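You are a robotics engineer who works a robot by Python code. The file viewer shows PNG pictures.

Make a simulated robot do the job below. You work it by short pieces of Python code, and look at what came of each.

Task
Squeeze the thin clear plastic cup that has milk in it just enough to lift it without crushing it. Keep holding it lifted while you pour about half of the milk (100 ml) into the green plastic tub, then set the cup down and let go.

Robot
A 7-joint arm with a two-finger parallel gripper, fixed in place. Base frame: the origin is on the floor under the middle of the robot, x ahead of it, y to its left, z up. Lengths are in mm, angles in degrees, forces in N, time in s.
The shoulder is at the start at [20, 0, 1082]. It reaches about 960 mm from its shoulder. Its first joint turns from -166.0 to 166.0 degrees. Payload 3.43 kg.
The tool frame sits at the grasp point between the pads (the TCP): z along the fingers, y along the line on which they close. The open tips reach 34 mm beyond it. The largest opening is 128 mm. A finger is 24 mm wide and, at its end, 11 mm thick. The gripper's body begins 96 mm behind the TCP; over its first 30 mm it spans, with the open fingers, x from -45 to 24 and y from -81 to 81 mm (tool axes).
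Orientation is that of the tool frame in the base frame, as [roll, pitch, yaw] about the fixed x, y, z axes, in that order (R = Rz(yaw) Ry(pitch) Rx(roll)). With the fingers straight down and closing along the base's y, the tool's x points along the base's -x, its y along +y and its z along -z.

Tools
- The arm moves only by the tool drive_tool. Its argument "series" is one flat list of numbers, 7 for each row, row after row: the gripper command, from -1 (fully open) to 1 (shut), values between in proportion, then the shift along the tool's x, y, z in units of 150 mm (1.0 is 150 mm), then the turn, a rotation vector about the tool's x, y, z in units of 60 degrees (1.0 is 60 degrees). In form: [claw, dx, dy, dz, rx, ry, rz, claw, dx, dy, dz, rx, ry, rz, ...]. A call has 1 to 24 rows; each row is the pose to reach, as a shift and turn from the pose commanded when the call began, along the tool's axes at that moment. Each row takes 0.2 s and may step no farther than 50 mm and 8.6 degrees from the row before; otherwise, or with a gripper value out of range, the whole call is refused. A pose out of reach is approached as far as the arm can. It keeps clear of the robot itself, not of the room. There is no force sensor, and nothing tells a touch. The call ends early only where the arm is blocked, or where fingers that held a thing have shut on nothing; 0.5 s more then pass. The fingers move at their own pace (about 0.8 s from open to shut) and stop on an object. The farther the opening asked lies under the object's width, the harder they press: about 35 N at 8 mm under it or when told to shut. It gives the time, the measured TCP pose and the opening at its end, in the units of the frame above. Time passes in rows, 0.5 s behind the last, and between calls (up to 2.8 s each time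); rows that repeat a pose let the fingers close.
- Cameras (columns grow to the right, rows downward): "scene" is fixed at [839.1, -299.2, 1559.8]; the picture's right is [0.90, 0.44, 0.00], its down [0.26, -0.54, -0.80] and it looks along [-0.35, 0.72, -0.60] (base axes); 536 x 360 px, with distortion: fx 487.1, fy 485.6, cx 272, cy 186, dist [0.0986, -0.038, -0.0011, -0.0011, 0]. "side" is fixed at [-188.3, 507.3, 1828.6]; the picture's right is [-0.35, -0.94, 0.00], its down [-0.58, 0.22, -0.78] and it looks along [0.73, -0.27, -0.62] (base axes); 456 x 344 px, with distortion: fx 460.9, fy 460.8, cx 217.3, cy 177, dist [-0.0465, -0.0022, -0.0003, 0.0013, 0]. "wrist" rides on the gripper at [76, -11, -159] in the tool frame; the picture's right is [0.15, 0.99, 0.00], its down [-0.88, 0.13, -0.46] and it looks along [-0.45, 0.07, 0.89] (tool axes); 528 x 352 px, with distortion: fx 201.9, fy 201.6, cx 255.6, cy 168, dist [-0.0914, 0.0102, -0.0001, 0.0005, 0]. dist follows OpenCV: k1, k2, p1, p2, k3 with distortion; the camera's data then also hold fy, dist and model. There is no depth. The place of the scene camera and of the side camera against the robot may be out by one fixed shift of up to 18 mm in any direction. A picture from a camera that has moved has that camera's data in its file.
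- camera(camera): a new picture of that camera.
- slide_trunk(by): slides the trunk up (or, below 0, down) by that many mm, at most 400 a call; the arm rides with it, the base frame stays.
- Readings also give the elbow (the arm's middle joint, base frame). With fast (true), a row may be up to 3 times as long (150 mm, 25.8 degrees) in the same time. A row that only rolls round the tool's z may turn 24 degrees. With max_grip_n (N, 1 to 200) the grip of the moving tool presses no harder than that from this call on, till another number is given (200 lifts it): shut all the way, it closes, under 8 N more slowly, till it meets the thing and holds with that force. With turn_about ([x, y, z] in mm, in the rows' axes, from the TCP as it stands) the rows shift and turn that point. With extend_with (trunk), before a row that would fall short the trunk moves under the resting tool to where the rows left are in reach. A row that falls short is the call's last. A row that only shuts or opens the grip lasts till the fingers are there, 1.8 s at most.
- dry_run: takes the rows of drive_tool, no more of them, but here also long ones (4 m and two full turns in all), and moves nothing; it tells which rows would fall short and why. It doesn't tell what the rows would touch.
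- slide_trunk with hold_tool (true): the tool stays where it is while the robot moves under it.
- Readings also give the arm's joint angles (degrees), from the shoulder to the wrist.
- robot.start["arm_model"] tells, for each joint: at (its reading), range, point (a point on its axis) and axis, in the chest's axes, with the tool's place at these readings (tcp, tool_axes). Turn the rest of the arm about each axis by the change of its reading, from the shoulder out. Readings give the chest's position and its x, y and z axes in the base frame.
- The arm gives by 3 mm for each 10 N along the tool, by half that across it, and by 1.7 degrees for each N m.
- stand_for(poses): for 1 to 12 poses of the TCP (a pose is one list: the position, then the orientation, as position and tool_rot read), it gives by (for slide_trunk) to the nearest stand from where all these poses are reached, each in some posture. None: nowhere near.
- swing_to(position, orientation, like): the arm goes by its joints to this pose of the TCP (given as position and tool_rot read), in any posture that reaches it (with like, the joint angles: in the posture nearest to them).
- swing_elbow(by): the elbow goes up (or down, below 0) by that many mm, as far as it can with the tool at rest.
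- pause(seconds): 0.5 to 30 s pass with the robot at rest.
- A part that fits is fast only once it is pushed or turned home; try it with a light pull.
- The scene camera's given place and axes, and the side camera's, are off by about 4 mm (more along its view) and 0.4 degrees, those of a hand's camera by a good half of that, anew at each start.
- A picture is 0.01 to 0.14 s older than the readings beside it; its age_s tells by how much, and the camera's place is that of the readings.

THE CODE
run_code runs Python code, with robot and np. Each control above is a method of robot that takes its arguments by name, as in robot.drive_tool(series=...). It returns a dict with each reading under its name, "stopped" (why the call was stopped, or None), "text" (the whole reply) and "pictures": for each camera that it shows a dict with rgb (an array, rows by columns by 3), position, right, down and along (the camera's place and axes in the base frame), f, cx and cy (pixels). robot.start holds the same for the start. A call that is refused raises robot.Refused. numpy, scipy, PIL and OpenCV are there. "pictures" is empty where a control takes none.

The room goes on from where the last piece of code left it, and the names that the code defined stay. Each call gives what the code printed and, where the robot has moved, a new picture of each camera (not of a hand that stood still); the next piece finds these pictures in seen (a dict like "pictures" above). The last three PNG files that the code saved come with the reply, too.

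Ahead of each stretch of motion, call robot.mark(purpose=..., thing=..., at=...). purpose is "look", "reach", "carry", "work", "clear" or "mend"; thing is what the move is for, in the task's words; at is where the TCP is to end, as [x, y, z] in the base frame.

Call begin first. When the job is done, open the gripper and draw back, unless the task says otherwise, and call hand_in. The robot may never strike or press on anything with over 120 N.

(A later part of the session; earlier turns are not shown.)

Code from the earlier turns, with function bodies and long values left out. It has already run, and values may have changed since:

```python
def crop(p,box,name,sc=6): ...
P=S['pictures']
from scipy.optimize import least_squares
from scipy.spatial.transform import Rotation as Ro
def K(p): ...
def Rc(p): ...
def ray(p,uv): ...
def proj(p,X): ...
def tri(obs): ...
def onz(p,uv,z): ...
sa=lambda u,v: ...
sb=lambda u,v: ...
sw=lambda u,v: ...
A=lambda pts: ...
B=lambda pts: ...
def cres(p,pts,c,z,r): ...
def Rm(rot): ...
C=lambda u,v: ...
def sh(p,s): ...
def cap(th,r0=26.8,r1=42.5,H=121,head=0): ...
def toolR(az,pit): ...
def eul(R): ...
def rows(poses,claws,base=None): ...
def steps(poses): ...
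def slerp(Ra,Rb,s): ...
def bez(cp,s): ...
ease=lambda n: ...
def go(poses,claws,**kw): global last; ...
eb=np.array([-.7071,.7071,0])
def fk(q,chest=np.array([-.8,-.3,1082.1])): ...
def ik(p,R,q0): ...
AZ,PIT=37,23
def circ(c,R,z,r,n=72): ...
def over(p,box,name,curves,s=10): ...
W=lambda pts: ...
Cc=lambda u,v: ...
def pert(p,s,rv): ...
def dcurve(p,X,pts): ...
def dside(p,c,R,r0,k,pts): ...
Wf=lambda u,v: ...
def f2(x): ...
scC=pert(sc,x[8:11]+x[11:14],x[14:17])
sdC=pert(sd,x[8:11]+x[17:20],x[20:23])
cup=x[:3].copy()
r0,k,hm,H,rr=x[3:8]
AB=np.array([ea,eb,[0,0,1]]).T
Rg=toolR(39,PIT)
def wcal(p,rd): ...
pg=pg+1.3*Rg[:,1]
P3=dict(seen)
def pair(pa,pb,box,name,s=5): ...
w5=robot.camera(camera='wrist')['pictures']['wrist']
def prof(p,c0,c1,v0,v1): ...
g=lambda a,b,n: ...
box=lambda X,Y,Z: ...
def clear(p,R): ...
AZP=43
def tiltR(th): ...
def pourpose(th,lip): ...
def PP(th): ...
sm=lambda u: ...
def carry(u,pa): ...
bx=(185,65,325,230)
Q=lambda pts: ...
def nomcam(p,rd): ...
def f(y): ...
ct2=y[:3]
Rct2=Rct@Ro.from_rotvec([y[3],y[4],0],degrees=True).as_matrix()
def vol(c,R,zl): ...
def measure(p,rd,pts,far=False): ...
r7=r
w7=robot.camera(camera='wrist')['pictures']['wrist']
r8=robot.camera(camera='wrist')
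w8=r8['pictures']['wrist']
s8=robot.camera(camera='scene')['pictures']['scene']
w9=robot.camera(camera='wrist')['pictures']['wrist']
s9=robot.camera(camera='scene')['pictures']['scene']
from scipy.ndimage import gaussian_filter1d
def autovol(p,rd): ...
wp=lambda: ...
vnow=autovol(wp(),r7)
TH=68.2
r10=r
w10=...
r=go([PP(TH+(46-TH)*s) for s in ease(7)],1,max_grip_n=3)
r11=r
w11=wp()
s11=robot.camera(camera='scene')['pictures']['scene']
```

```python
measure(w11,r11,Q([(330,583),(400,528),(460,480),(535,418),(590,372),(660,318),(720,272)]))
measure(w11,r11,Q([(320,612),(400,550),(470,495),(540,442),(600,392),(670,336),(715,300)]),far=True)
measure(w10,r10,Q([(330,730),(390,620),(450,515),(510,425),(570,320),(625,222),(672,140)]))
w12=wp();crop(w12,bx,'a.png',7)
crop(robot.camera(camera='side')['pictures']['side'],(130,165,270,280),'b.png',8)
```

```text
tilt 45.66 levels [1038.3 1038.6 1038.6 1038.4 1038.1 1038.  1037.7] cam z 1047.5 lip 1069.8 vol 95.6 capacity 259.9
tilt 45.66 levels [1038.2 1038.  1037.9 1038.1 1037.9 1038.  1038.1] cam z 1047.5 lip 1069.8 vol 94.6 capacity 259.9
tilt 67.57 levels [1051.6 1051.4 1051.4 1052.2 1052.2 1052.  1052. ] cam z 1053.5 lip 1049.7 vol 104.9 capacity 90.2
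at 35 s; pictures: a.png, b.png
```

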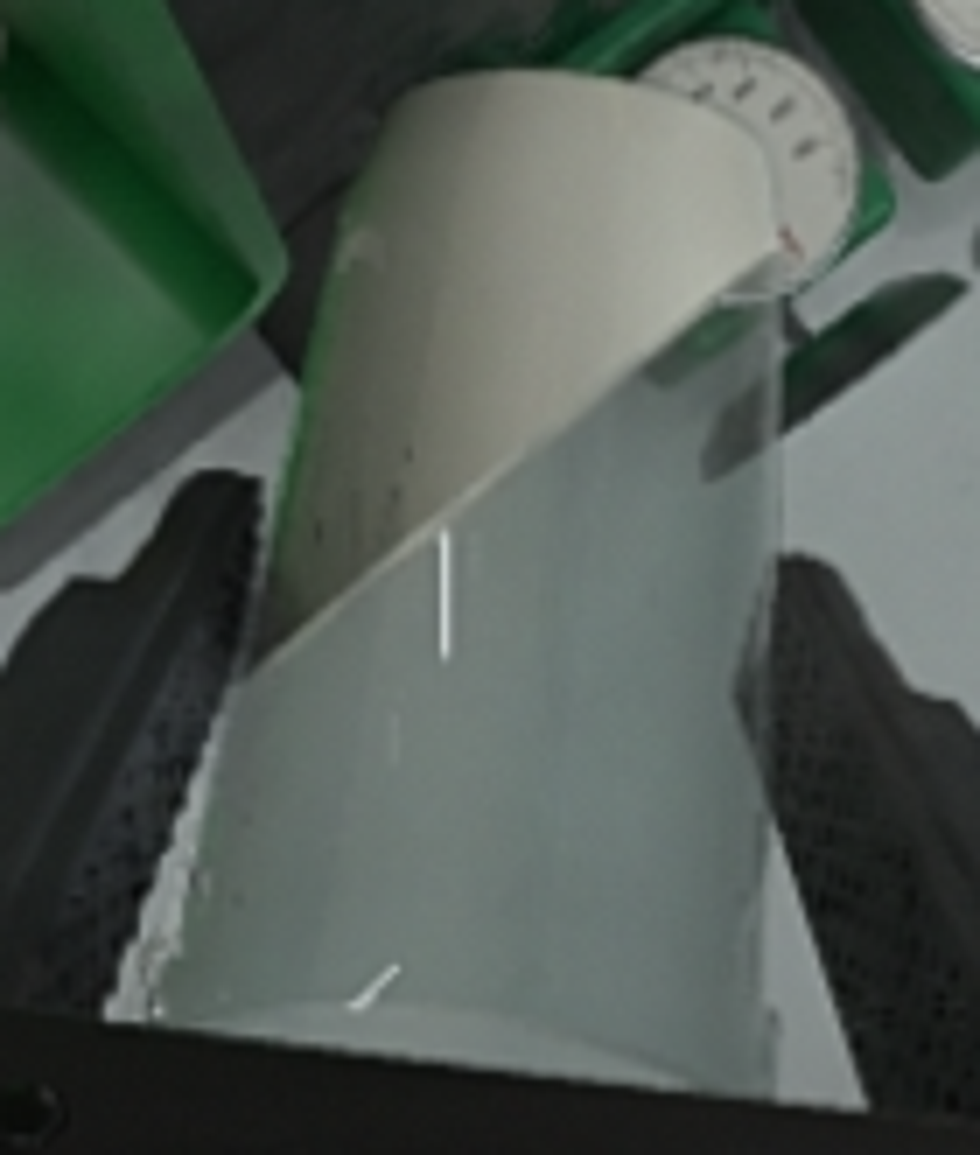

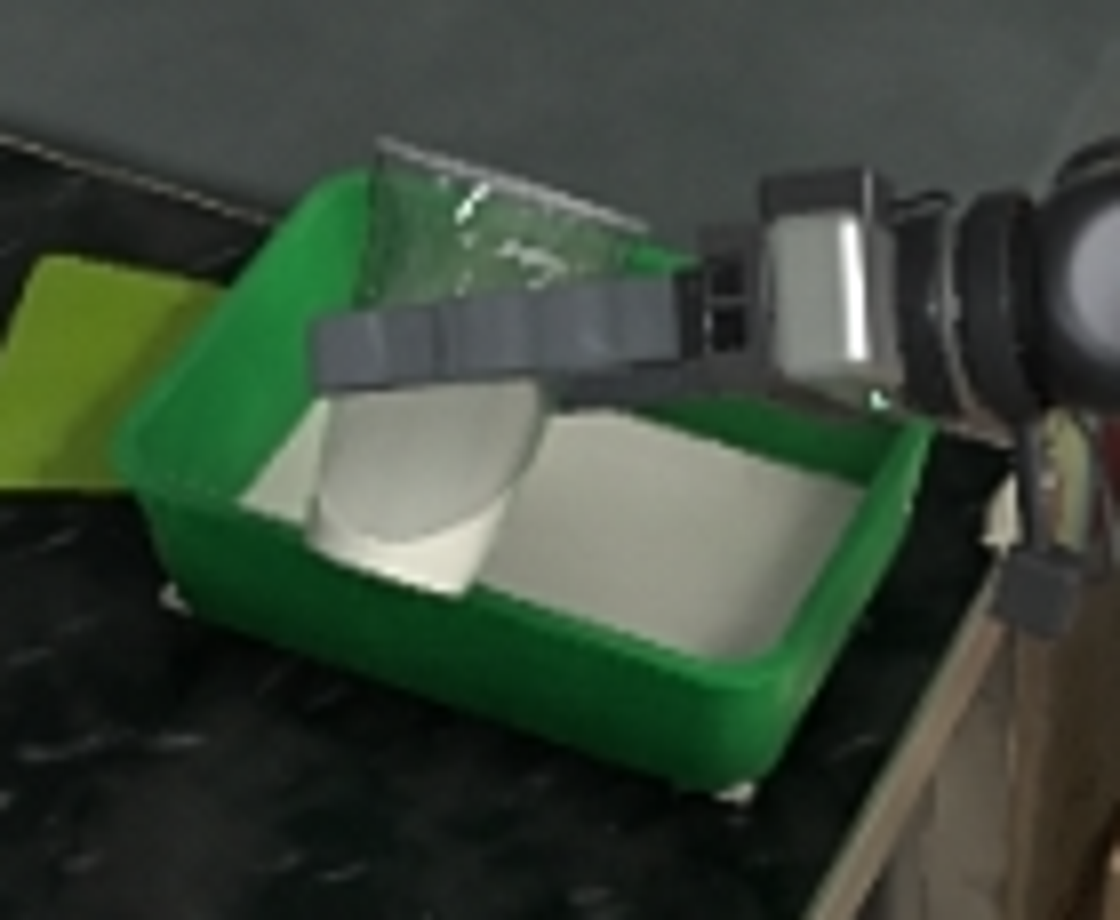

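```python
measure(w12,r11,Q([(300,630),(360,578),(430,520),(500,464),(590,392),(660,335),(715,291)]))
ps=pg+eb*6;ps[2]=968.8
pe2,_=PP(46)
top=ps+[0,0,45]
def back(u):
    s=sm((u-.06)/.94)
    p=bez([pe2,[pe2[0],pe2[1],1092],[ps[0],ps[1],1115],[ps[0],ps[1],1090],[ps[0],ps[1],1040],[ps[0],ps[1],985],ps],s)
    az=AZP+(39-AZP)*sm(u/.6);h=np.array([np.cos(np.radians(az)),np.sin(np.radians(az)),0])
    return p,Ro.from_rotvec(h*np.radians(46*(1-sm(u/.58)))).as_matrix()@toolR(az,PIT)
path5=[back((i+1)/24) for i in range(24)]
cs=[clear(*q) for q in path5]
for q,c,s_ in zip(path5,cs,steps(path5)):print((q[0]@AB).round(),c,s_)
dr=robot.dry_run(series=rows(path5,1));print(dr['text'])
if min(min(c.values()) for c in cs)>=14 and 'every row' in dr['text']:
    robot.mark(purpose='carry',thing='cup back to its place on the table',at=[float(v) for v in ps.round()])
    r=go(path5,1,max_grip_n=3);r13=r;print(ps)
    w13=wp();pair(P3['wrist'],w13,(175,50,335,235),'a.png')
```

```text
tilt 45.66 levels [1040.3 1040.2 1040.1 1040.  1039.9 1039.5 1039.2] cam z 1047.5 lip 1069.8 vol 102.8 capacity 259.9
[ 635. -257. 1060.] {'body': 40, 'fing': 43, 'wrist': 104, 'cam': 72, 'cup': 21} (0.0, 0.7)
[ 635. -257. 1060.] {'body': 42, 'fing': 45, 'wrist': 106, 'cam': 72, 'cup': 19} (0.4, 1.9)
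[ 635. -257. 1062.] {'body': 48, 'fing': 50, 'wrist': 110, 'cam': 73, 'cup': 18} (2.3, 2.9)
[ 636. -255. 1067.] {'body': 57, 'fing': 55, 'wrist': 116, 'cam': 74, 'cup': 20} (4.5, 3.7)
[ 640. -252. 1072.] {'body': 68, 'fing': 61, 'wrist': 122, 'cam': 76, 'cup': 24} (7.4, 4.3)
[ 646. -245. 1078.] {'body': 81, 'fing': 67, 'wrist': 128, 'cam': 76, 'cup': 29} (10.9, 4.7)
[ 655. -235. 1084.] {'body': 95, 'fing': 73, 'wrist': 133, 'cam': 77, 'cup': 35} (14.5, 4.9)
[ 667. -223. 1088.] {'body': 109, 'fing': 78, 'wrist': 136, 'cam': 77, 'cup': 41} (17.1, 4.9)
[ 679. -211. 1091.] {'body': 119, 'fing': 82, 'wrist': 140, 'cam': 79, 'cup': 46} (18.0, 4.7)
[ 691. -198. 1090.] {'body': 122, 'fing': 85, 'wrist': 142, 'cam': 81, 'cup': 49} (17.4, 4.3)
[ 701. -187. 1087.] {'body': 122, 'fing': 84, 'wrist': 143, 'cam': 83, 'cup': 50} (15.7, 3.7)
[ 710. -178. 1079.] {'body': 118, 'fing': 79, 'wrist': 141, 'cam': 82, 'cup': 49} (14.2, 2.9)
[ 716. -172. 1069.] {'body': 110, 'fing': 71, 'wrist': 135, 'cam': 77, 'cup': 46} (13.7, 1.8)
[ 720. -168. 1056.] {'body': 98, 'fing': 60, 'wrist': 126, 'cam': 71, 'cup': 44} (14.2, 0.6)
[ 722. -165. 1041.] {'body': 83, 'fing': 46, 'wrist': 115, 'cam': 65, 'cup': 44} (14.9, 0.0)
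[ 723. -164. 1026.] {'body': 68, 'fing': 33, 'wrist': 104, 'cam': 60, 'cup': 43} (15.1, 0.0)
[ 724. -163. 1012.] {'body': 54, 'fing': 23, 'wrist': 92, 'cam': 57, 'cup': 42} (14.4, 0.0)
[ 724. -163.  999.] {'body': 41, 'fing': 18, 'wrist': 83, 'cam': 57, 'cup': 40} (12.8, 0.0)
[ 724. -163.  989.] {'body': 31, 'fing': 18, 'wrist': 75, 'cam': 57, 'cup': 39} (10.6, 0.0)
[ 724. -163.  980.] {'body': 23, 'fing': 18, 'wrist': 70, 'cam': 56, 'cup': 38} (8.1, 0.0)
[ 724. -163.  975.] {'body': 17, 'fing': 17, 'wrist': 67, 'cam': 56, 'cup': 37} (5.7, 0.0)
[ 724. -163.  971.] {'body': 14, 'fing': 17, 'wrist': 64, 'cam': 56, 'cup': 37} (3.5, 0.0)
[ 724. -163.  969.] {'body': 12, 'fing': 18, 'wrist': 63, 'cam': 56, 'cup': 36} (1.9, 0.0)
[ 724. -163.  969.] {'body': 12, 'fing': 18, 'wrist': 63, 'cam': 56, 'cup': 36} (0.6, 0.0)
every row is in reach
at 35 s; pictures: scene, wrist, side
```

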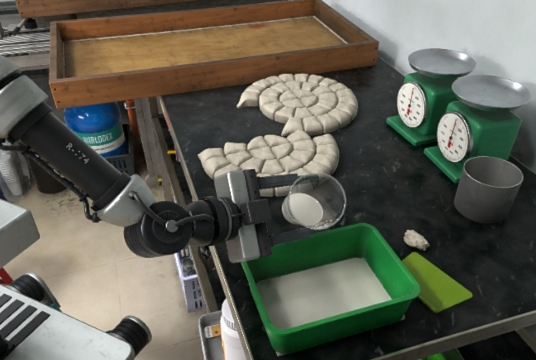

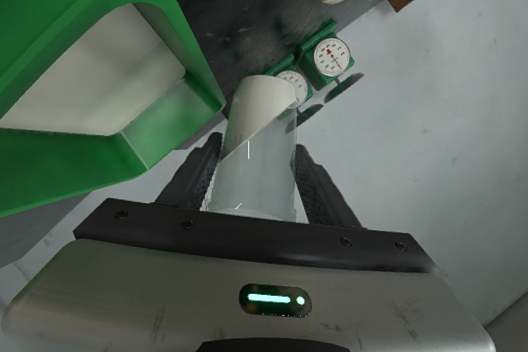

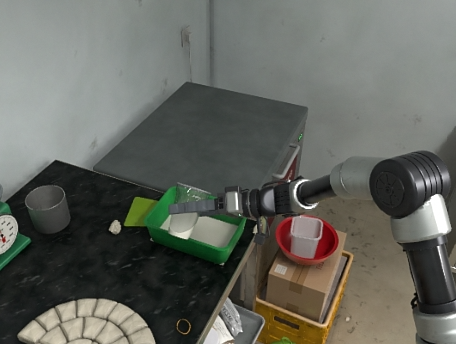

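```python
robot.mark(purpose='carry',thing='cup back to its place on the table',at=[float(v) for v in ps.round()])
r=go(path5,1,max_grip_n=3);r13=r;print(ps)
w13=wp();pair(P3['wrist'],w13,(175,50,335,235),'a.png')
for p in (P3['wrist'],w5,w13):print(prof(p,258,264,70,86))
s13=robot.camera(camera='scene')['pictures']['scene'];pair(P3['scene'],s13,(295,155,375,245),'b.png',9)
```

```text
t: 40.3
position: [628.0, 396.3, 970.1]
tool_rot: [179.6, 67.0, -141.4]
grip_width: 71.3
joint angles: [-38.9, 41.5, -11.0, 103.3, -19.1, -33.6, 19.8]
elbow: [231.2, 161.6, 1328.6]
joints allow a turn about the tool's z of: [310.0, -300.0]
trunk travel left (down, up): [-145.0, 179.0]
chest position: [-0.8, -0.3, 1082.5]
chest axes: [[1.0, 0.0, 0.0], [0.0, 1.0, 0.0], [0.0, 0.0, 1.0]] None
[627.49002247 396.81411023 968.8       ]
[ 40.  40.  39.  39.  37.  36.  34.  33.  35.  53.  91. 100. 101. 103.
 105. 108.]
[ 36.  36.  37.  37.  45.  94. 106. 104. 104. 106. 107. 109. 108. 110.
 111. 112.]
[ 32.  30.  30.  27.  37.  79.  95.  96.  98. 100. 102. 105. 108. 110.
 112. 113.]
at 40 s; pictures: scene, wrist, side, a.png, b.png
```

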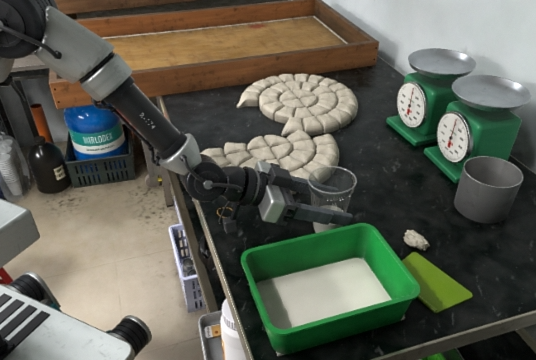

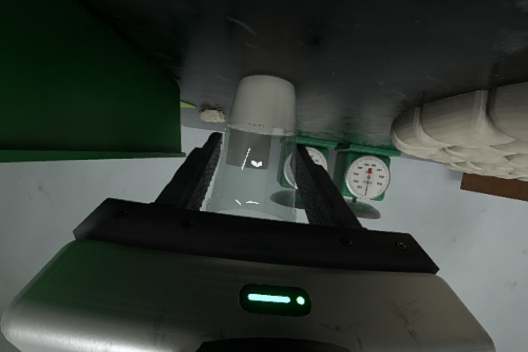

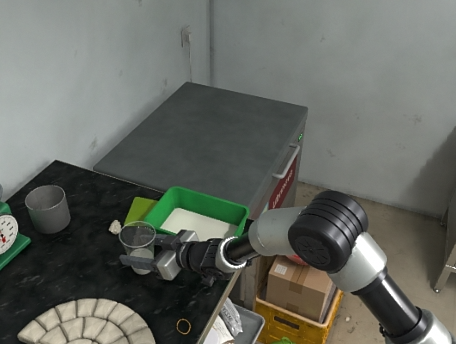

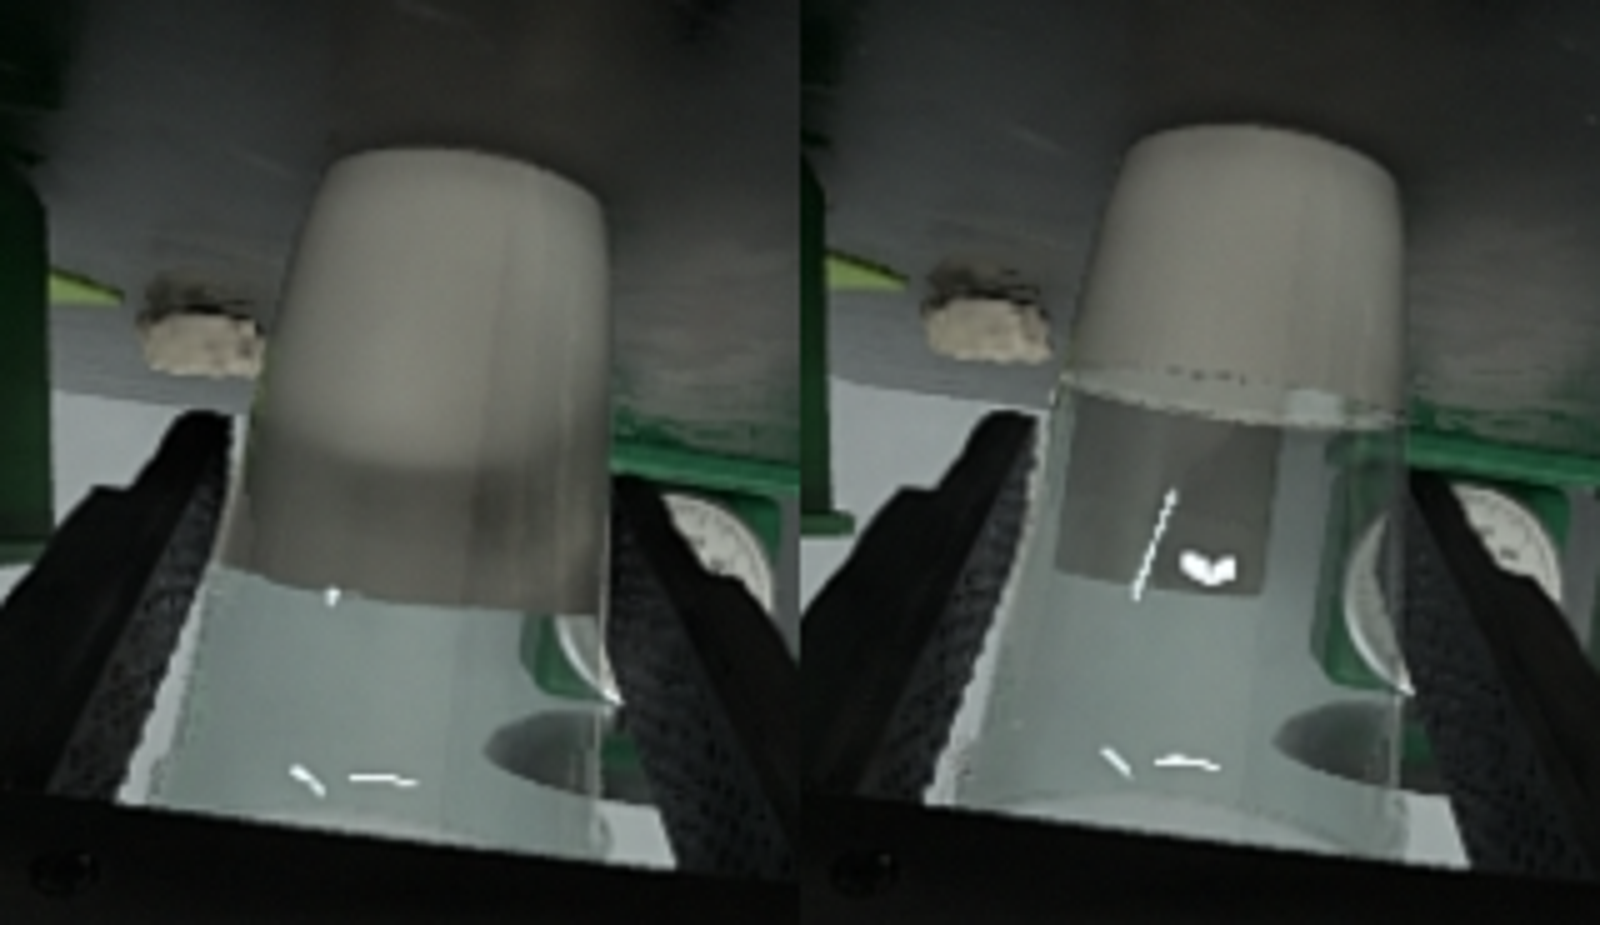

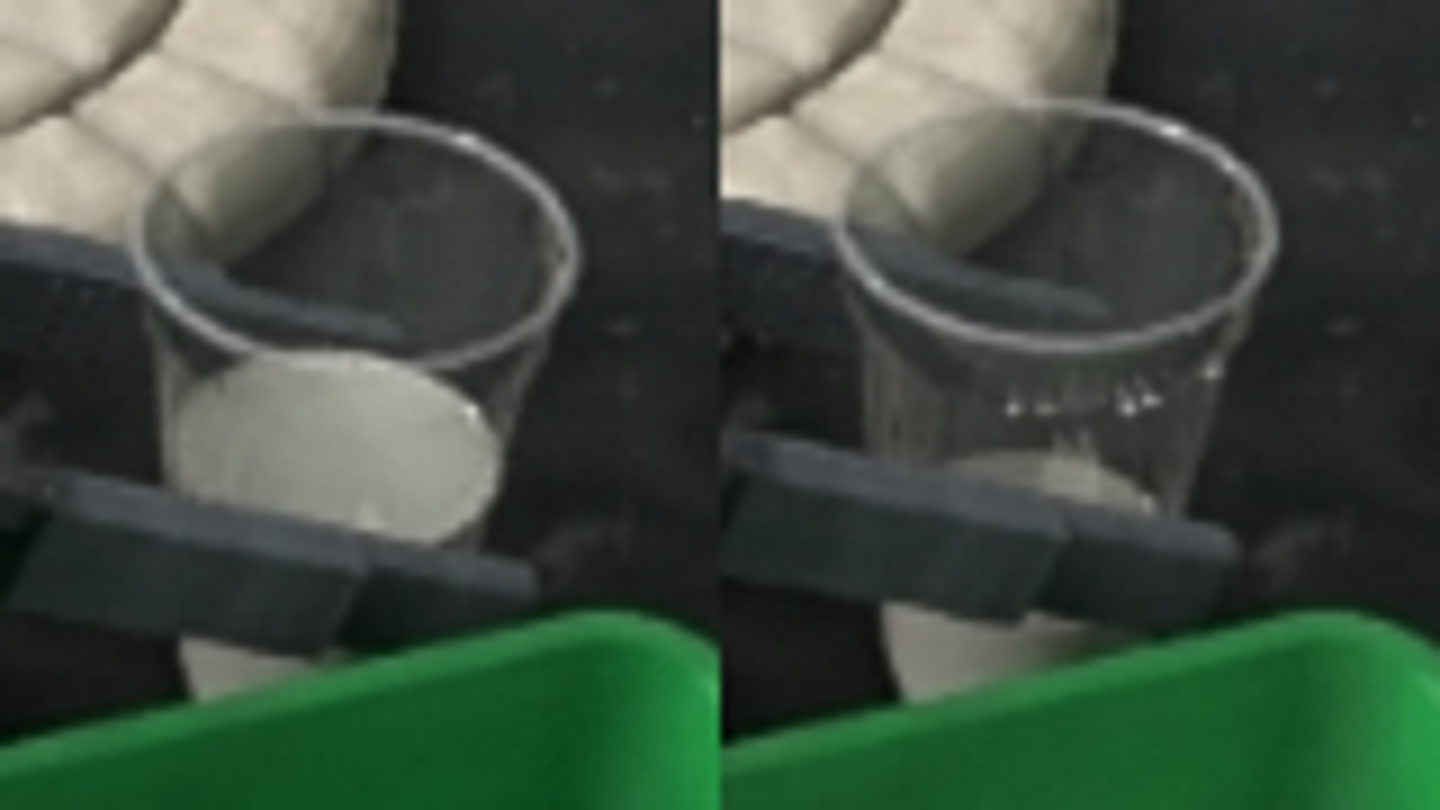

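```python
pd=ps-[0,0,1.2];pend=pd-150*Rg[:,2]+[0,0,90]
robot.mark(purpose='clear',thing='clear plastic cup',at=[float(v) for v in pend.round()])
op=1-2*92/128
r=go([(pd,Rg),(pd,Rg)],[1,op])
if r['grip_width']<88: r=robot.pause(seconds=.5);print(r['text'])
if r['grip_width']>=88:
    es=ease(12)
    path6=[(bez([pd,pd-90*Rg[:,2],pd-140*Rg[:,2],pend],s),Rg) for s in es]
    r=go(path6,[op if s<.6 else -1 for s in es])
    r14=r;w14=wp();s14=robot.camera(camera='scene')['pictures']['scene'];d14=robot.camera(camera='side')['pictures']['side']
    pair(P['scene'],s14,(295,155,375,245),'a.png',9);pair(P['side'],d14,(105,205,175,285),'b.png',10);pair(P['scene'],s14,(200,150,480,360),'c.png',3)
```

```text
t: 41.0
position: [628.2, 395.5, 969.2]
tool_rot: [179.6, 67.0, -141.4]
grip_width: 92.4
joint angles: [-38.9, 41.6, -11.0, 103.3, -19.0, -33.7, 19.8]
elbow: [230.6, 161.3, 1327.6]
joints allow a turn about the tool's z of: [310.0, -300.0]
trunk travel left (down, up): [-145.0, 179.0]
chest position: [-0.8, -0.3, 1082.5]
chest axes: [[1.0, 0.0, 0.0], [0.0, 1.0, 0.0], [0.0, 0.0, 1.0]] None
t: 43.9
position: [520.9, 310.8, 1116.2]
tool_rot: [179.7, 67.1, -141.5]
grip_width: 128.1
joint angles: [-36.3, 8.1, -9.6, 126.4, -29.6, -24.1, 24.0]
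elbow: [94.2, 47.2, 1430.6]
joints allow a turn about the tool's z of: [320.0, -310.0]
trunk travel left (down, up): [-145.0, 179.0]
chest position: [-0.8, -0.3, 1082.5]
chest axes: [[1.0, 0.0, 0.0], [0.0, 1.0, 0.0], [0.0, 0.0, 1.0]] None
at 44 s; pictures: scene, wrist, side, a.png, b.png, c.png
```

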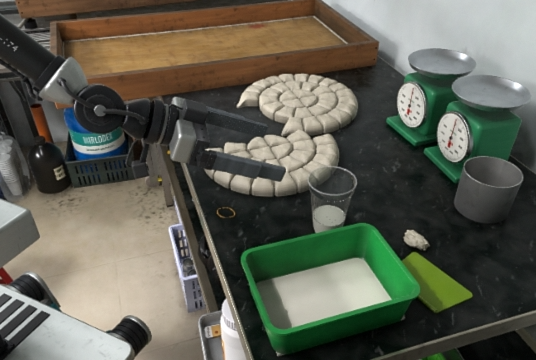

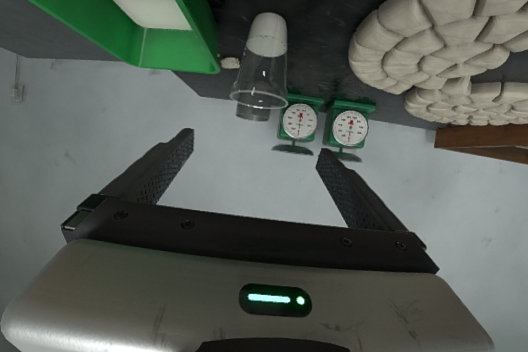

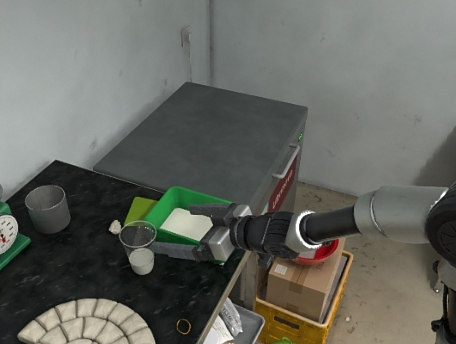

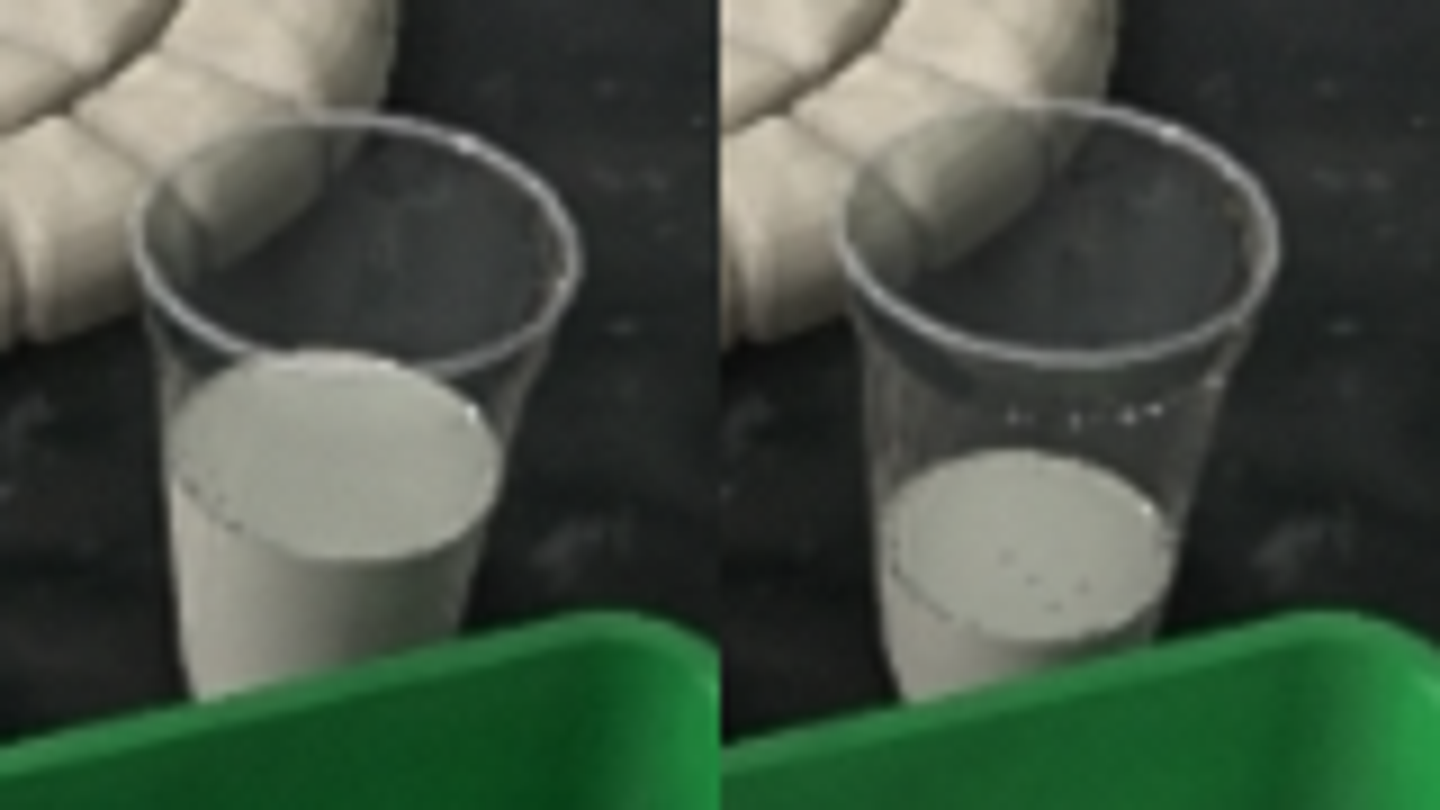

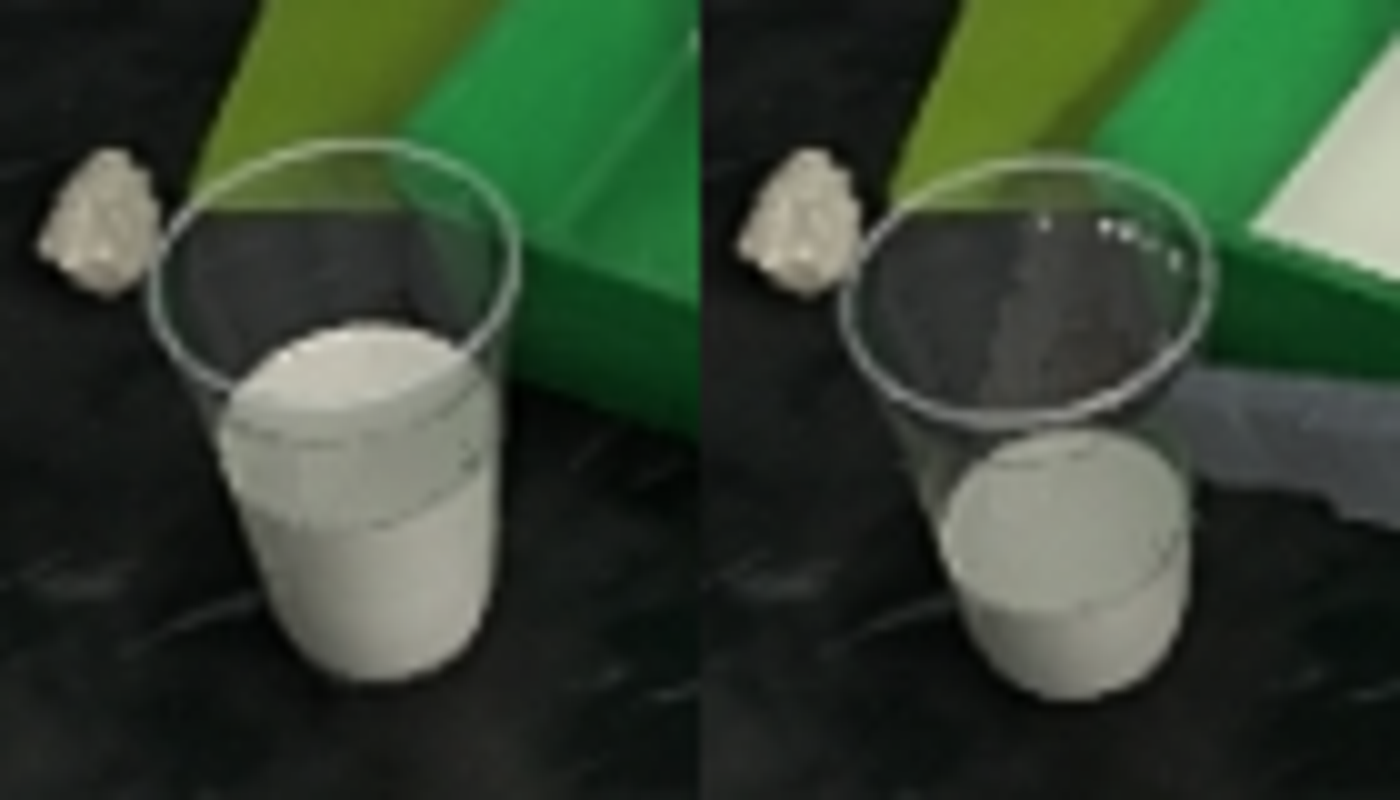

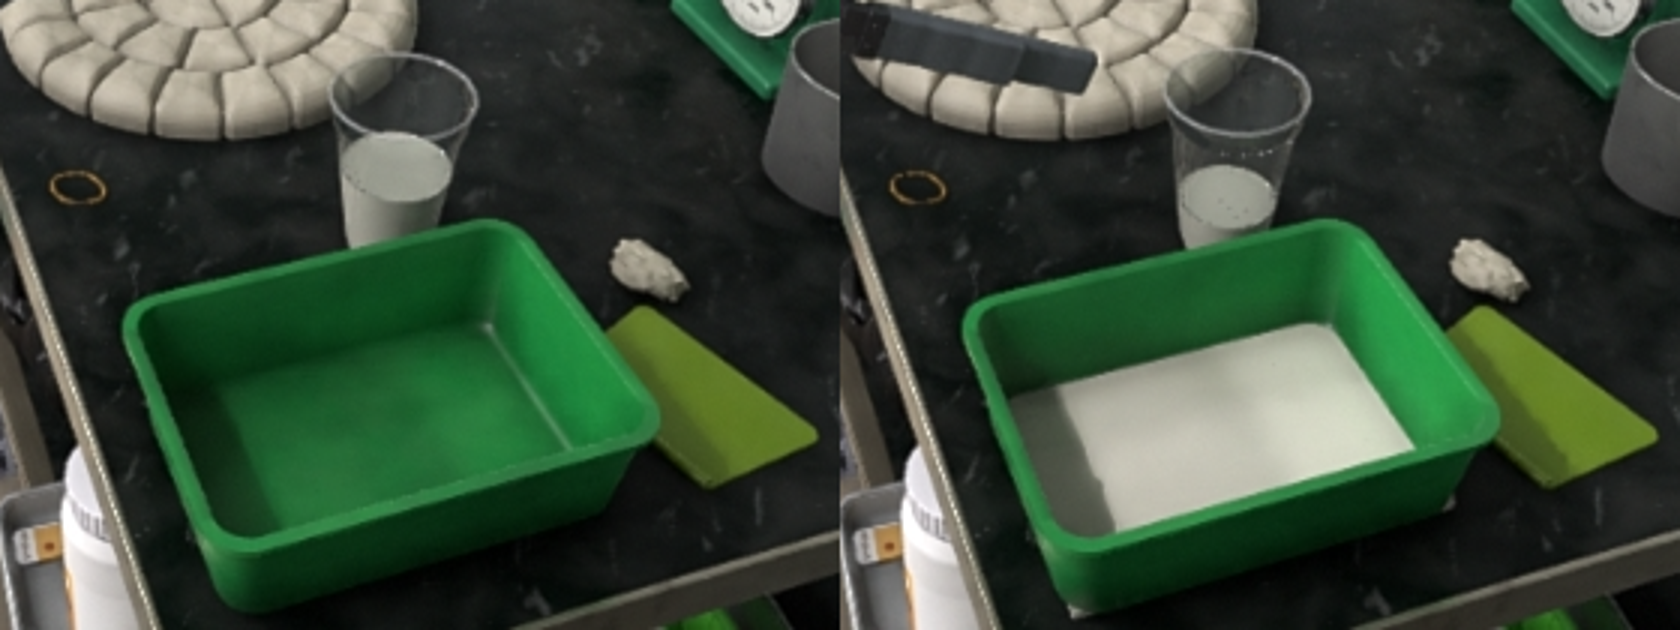

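```python
A2=lambda pts:[(295+(u-720)/9-.5,155+v/9-.5) for u,v in pts]
B2=lambda pts:[(105+(u-700)/10-.5,205+v/10-.5) for u,v in pts]
mA=A2([(885,535),(910,488),(960,458),(1020,448),(1090,462),(1145,497),(1172,550),(1150,603),(1100,633),(1040,642),(970,627),(915,592)])
mB=B2([(942,535),(965,480),(1020,442),(1085,428),(1140,440),(1180,475),(1188,515),(1160,565),(1100,603),(1040,612),(985,598),(955,570)])
rA=A2([(842,225),(865,293),(930,338),(1000,356),(1080,361),(1180,343),(1250,295),(1273,245),(1240,177),(1170,131),(1070,105)])
rB=B2([(845,305),(880,235),(960,180),(1060,160),(1150,183),(1205,240),(1200,310),(1150,372),(1060,415),(970,420),(900,392),(860,350)])
f=lambda y:cres(scC,mA,y[:2],y[2],y[3])+cres(sdC,mB,y[:2],y[2],y[3])+cres(scC,rA,y[:2],y[4],y[5])+cres(sdC,rB,y[:2],y[4],y[5])
ft=least_squares(f,[633,400,940,31,1025,44.5]);y=ft.x;h=H-(y[4]-y[2])
V=lambda h:np.pi*h/3*((r0-.3)**2+(r0-.3)*(r0-.3+k*h)+(r0-.3+k*h)**2)/1e3
print(y.round(1),np.abs(ft.fun).max().round(1),'level',h,'left',V(h),'start',V(hm),'moved',np.linalg.norm(y[:2]-cup[:2]))
```

```text
[ 632.8  398.2  939.7   31.3 1024.1   44.4] 2.0 level 40.33073428338217 left 102.98643411781141 start 199.43744437696546 moved 5.414628679321743
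at 44 s; pictures: none, as the robot has not moved
```

Request:
hand_in()

```text
Handed in.
```

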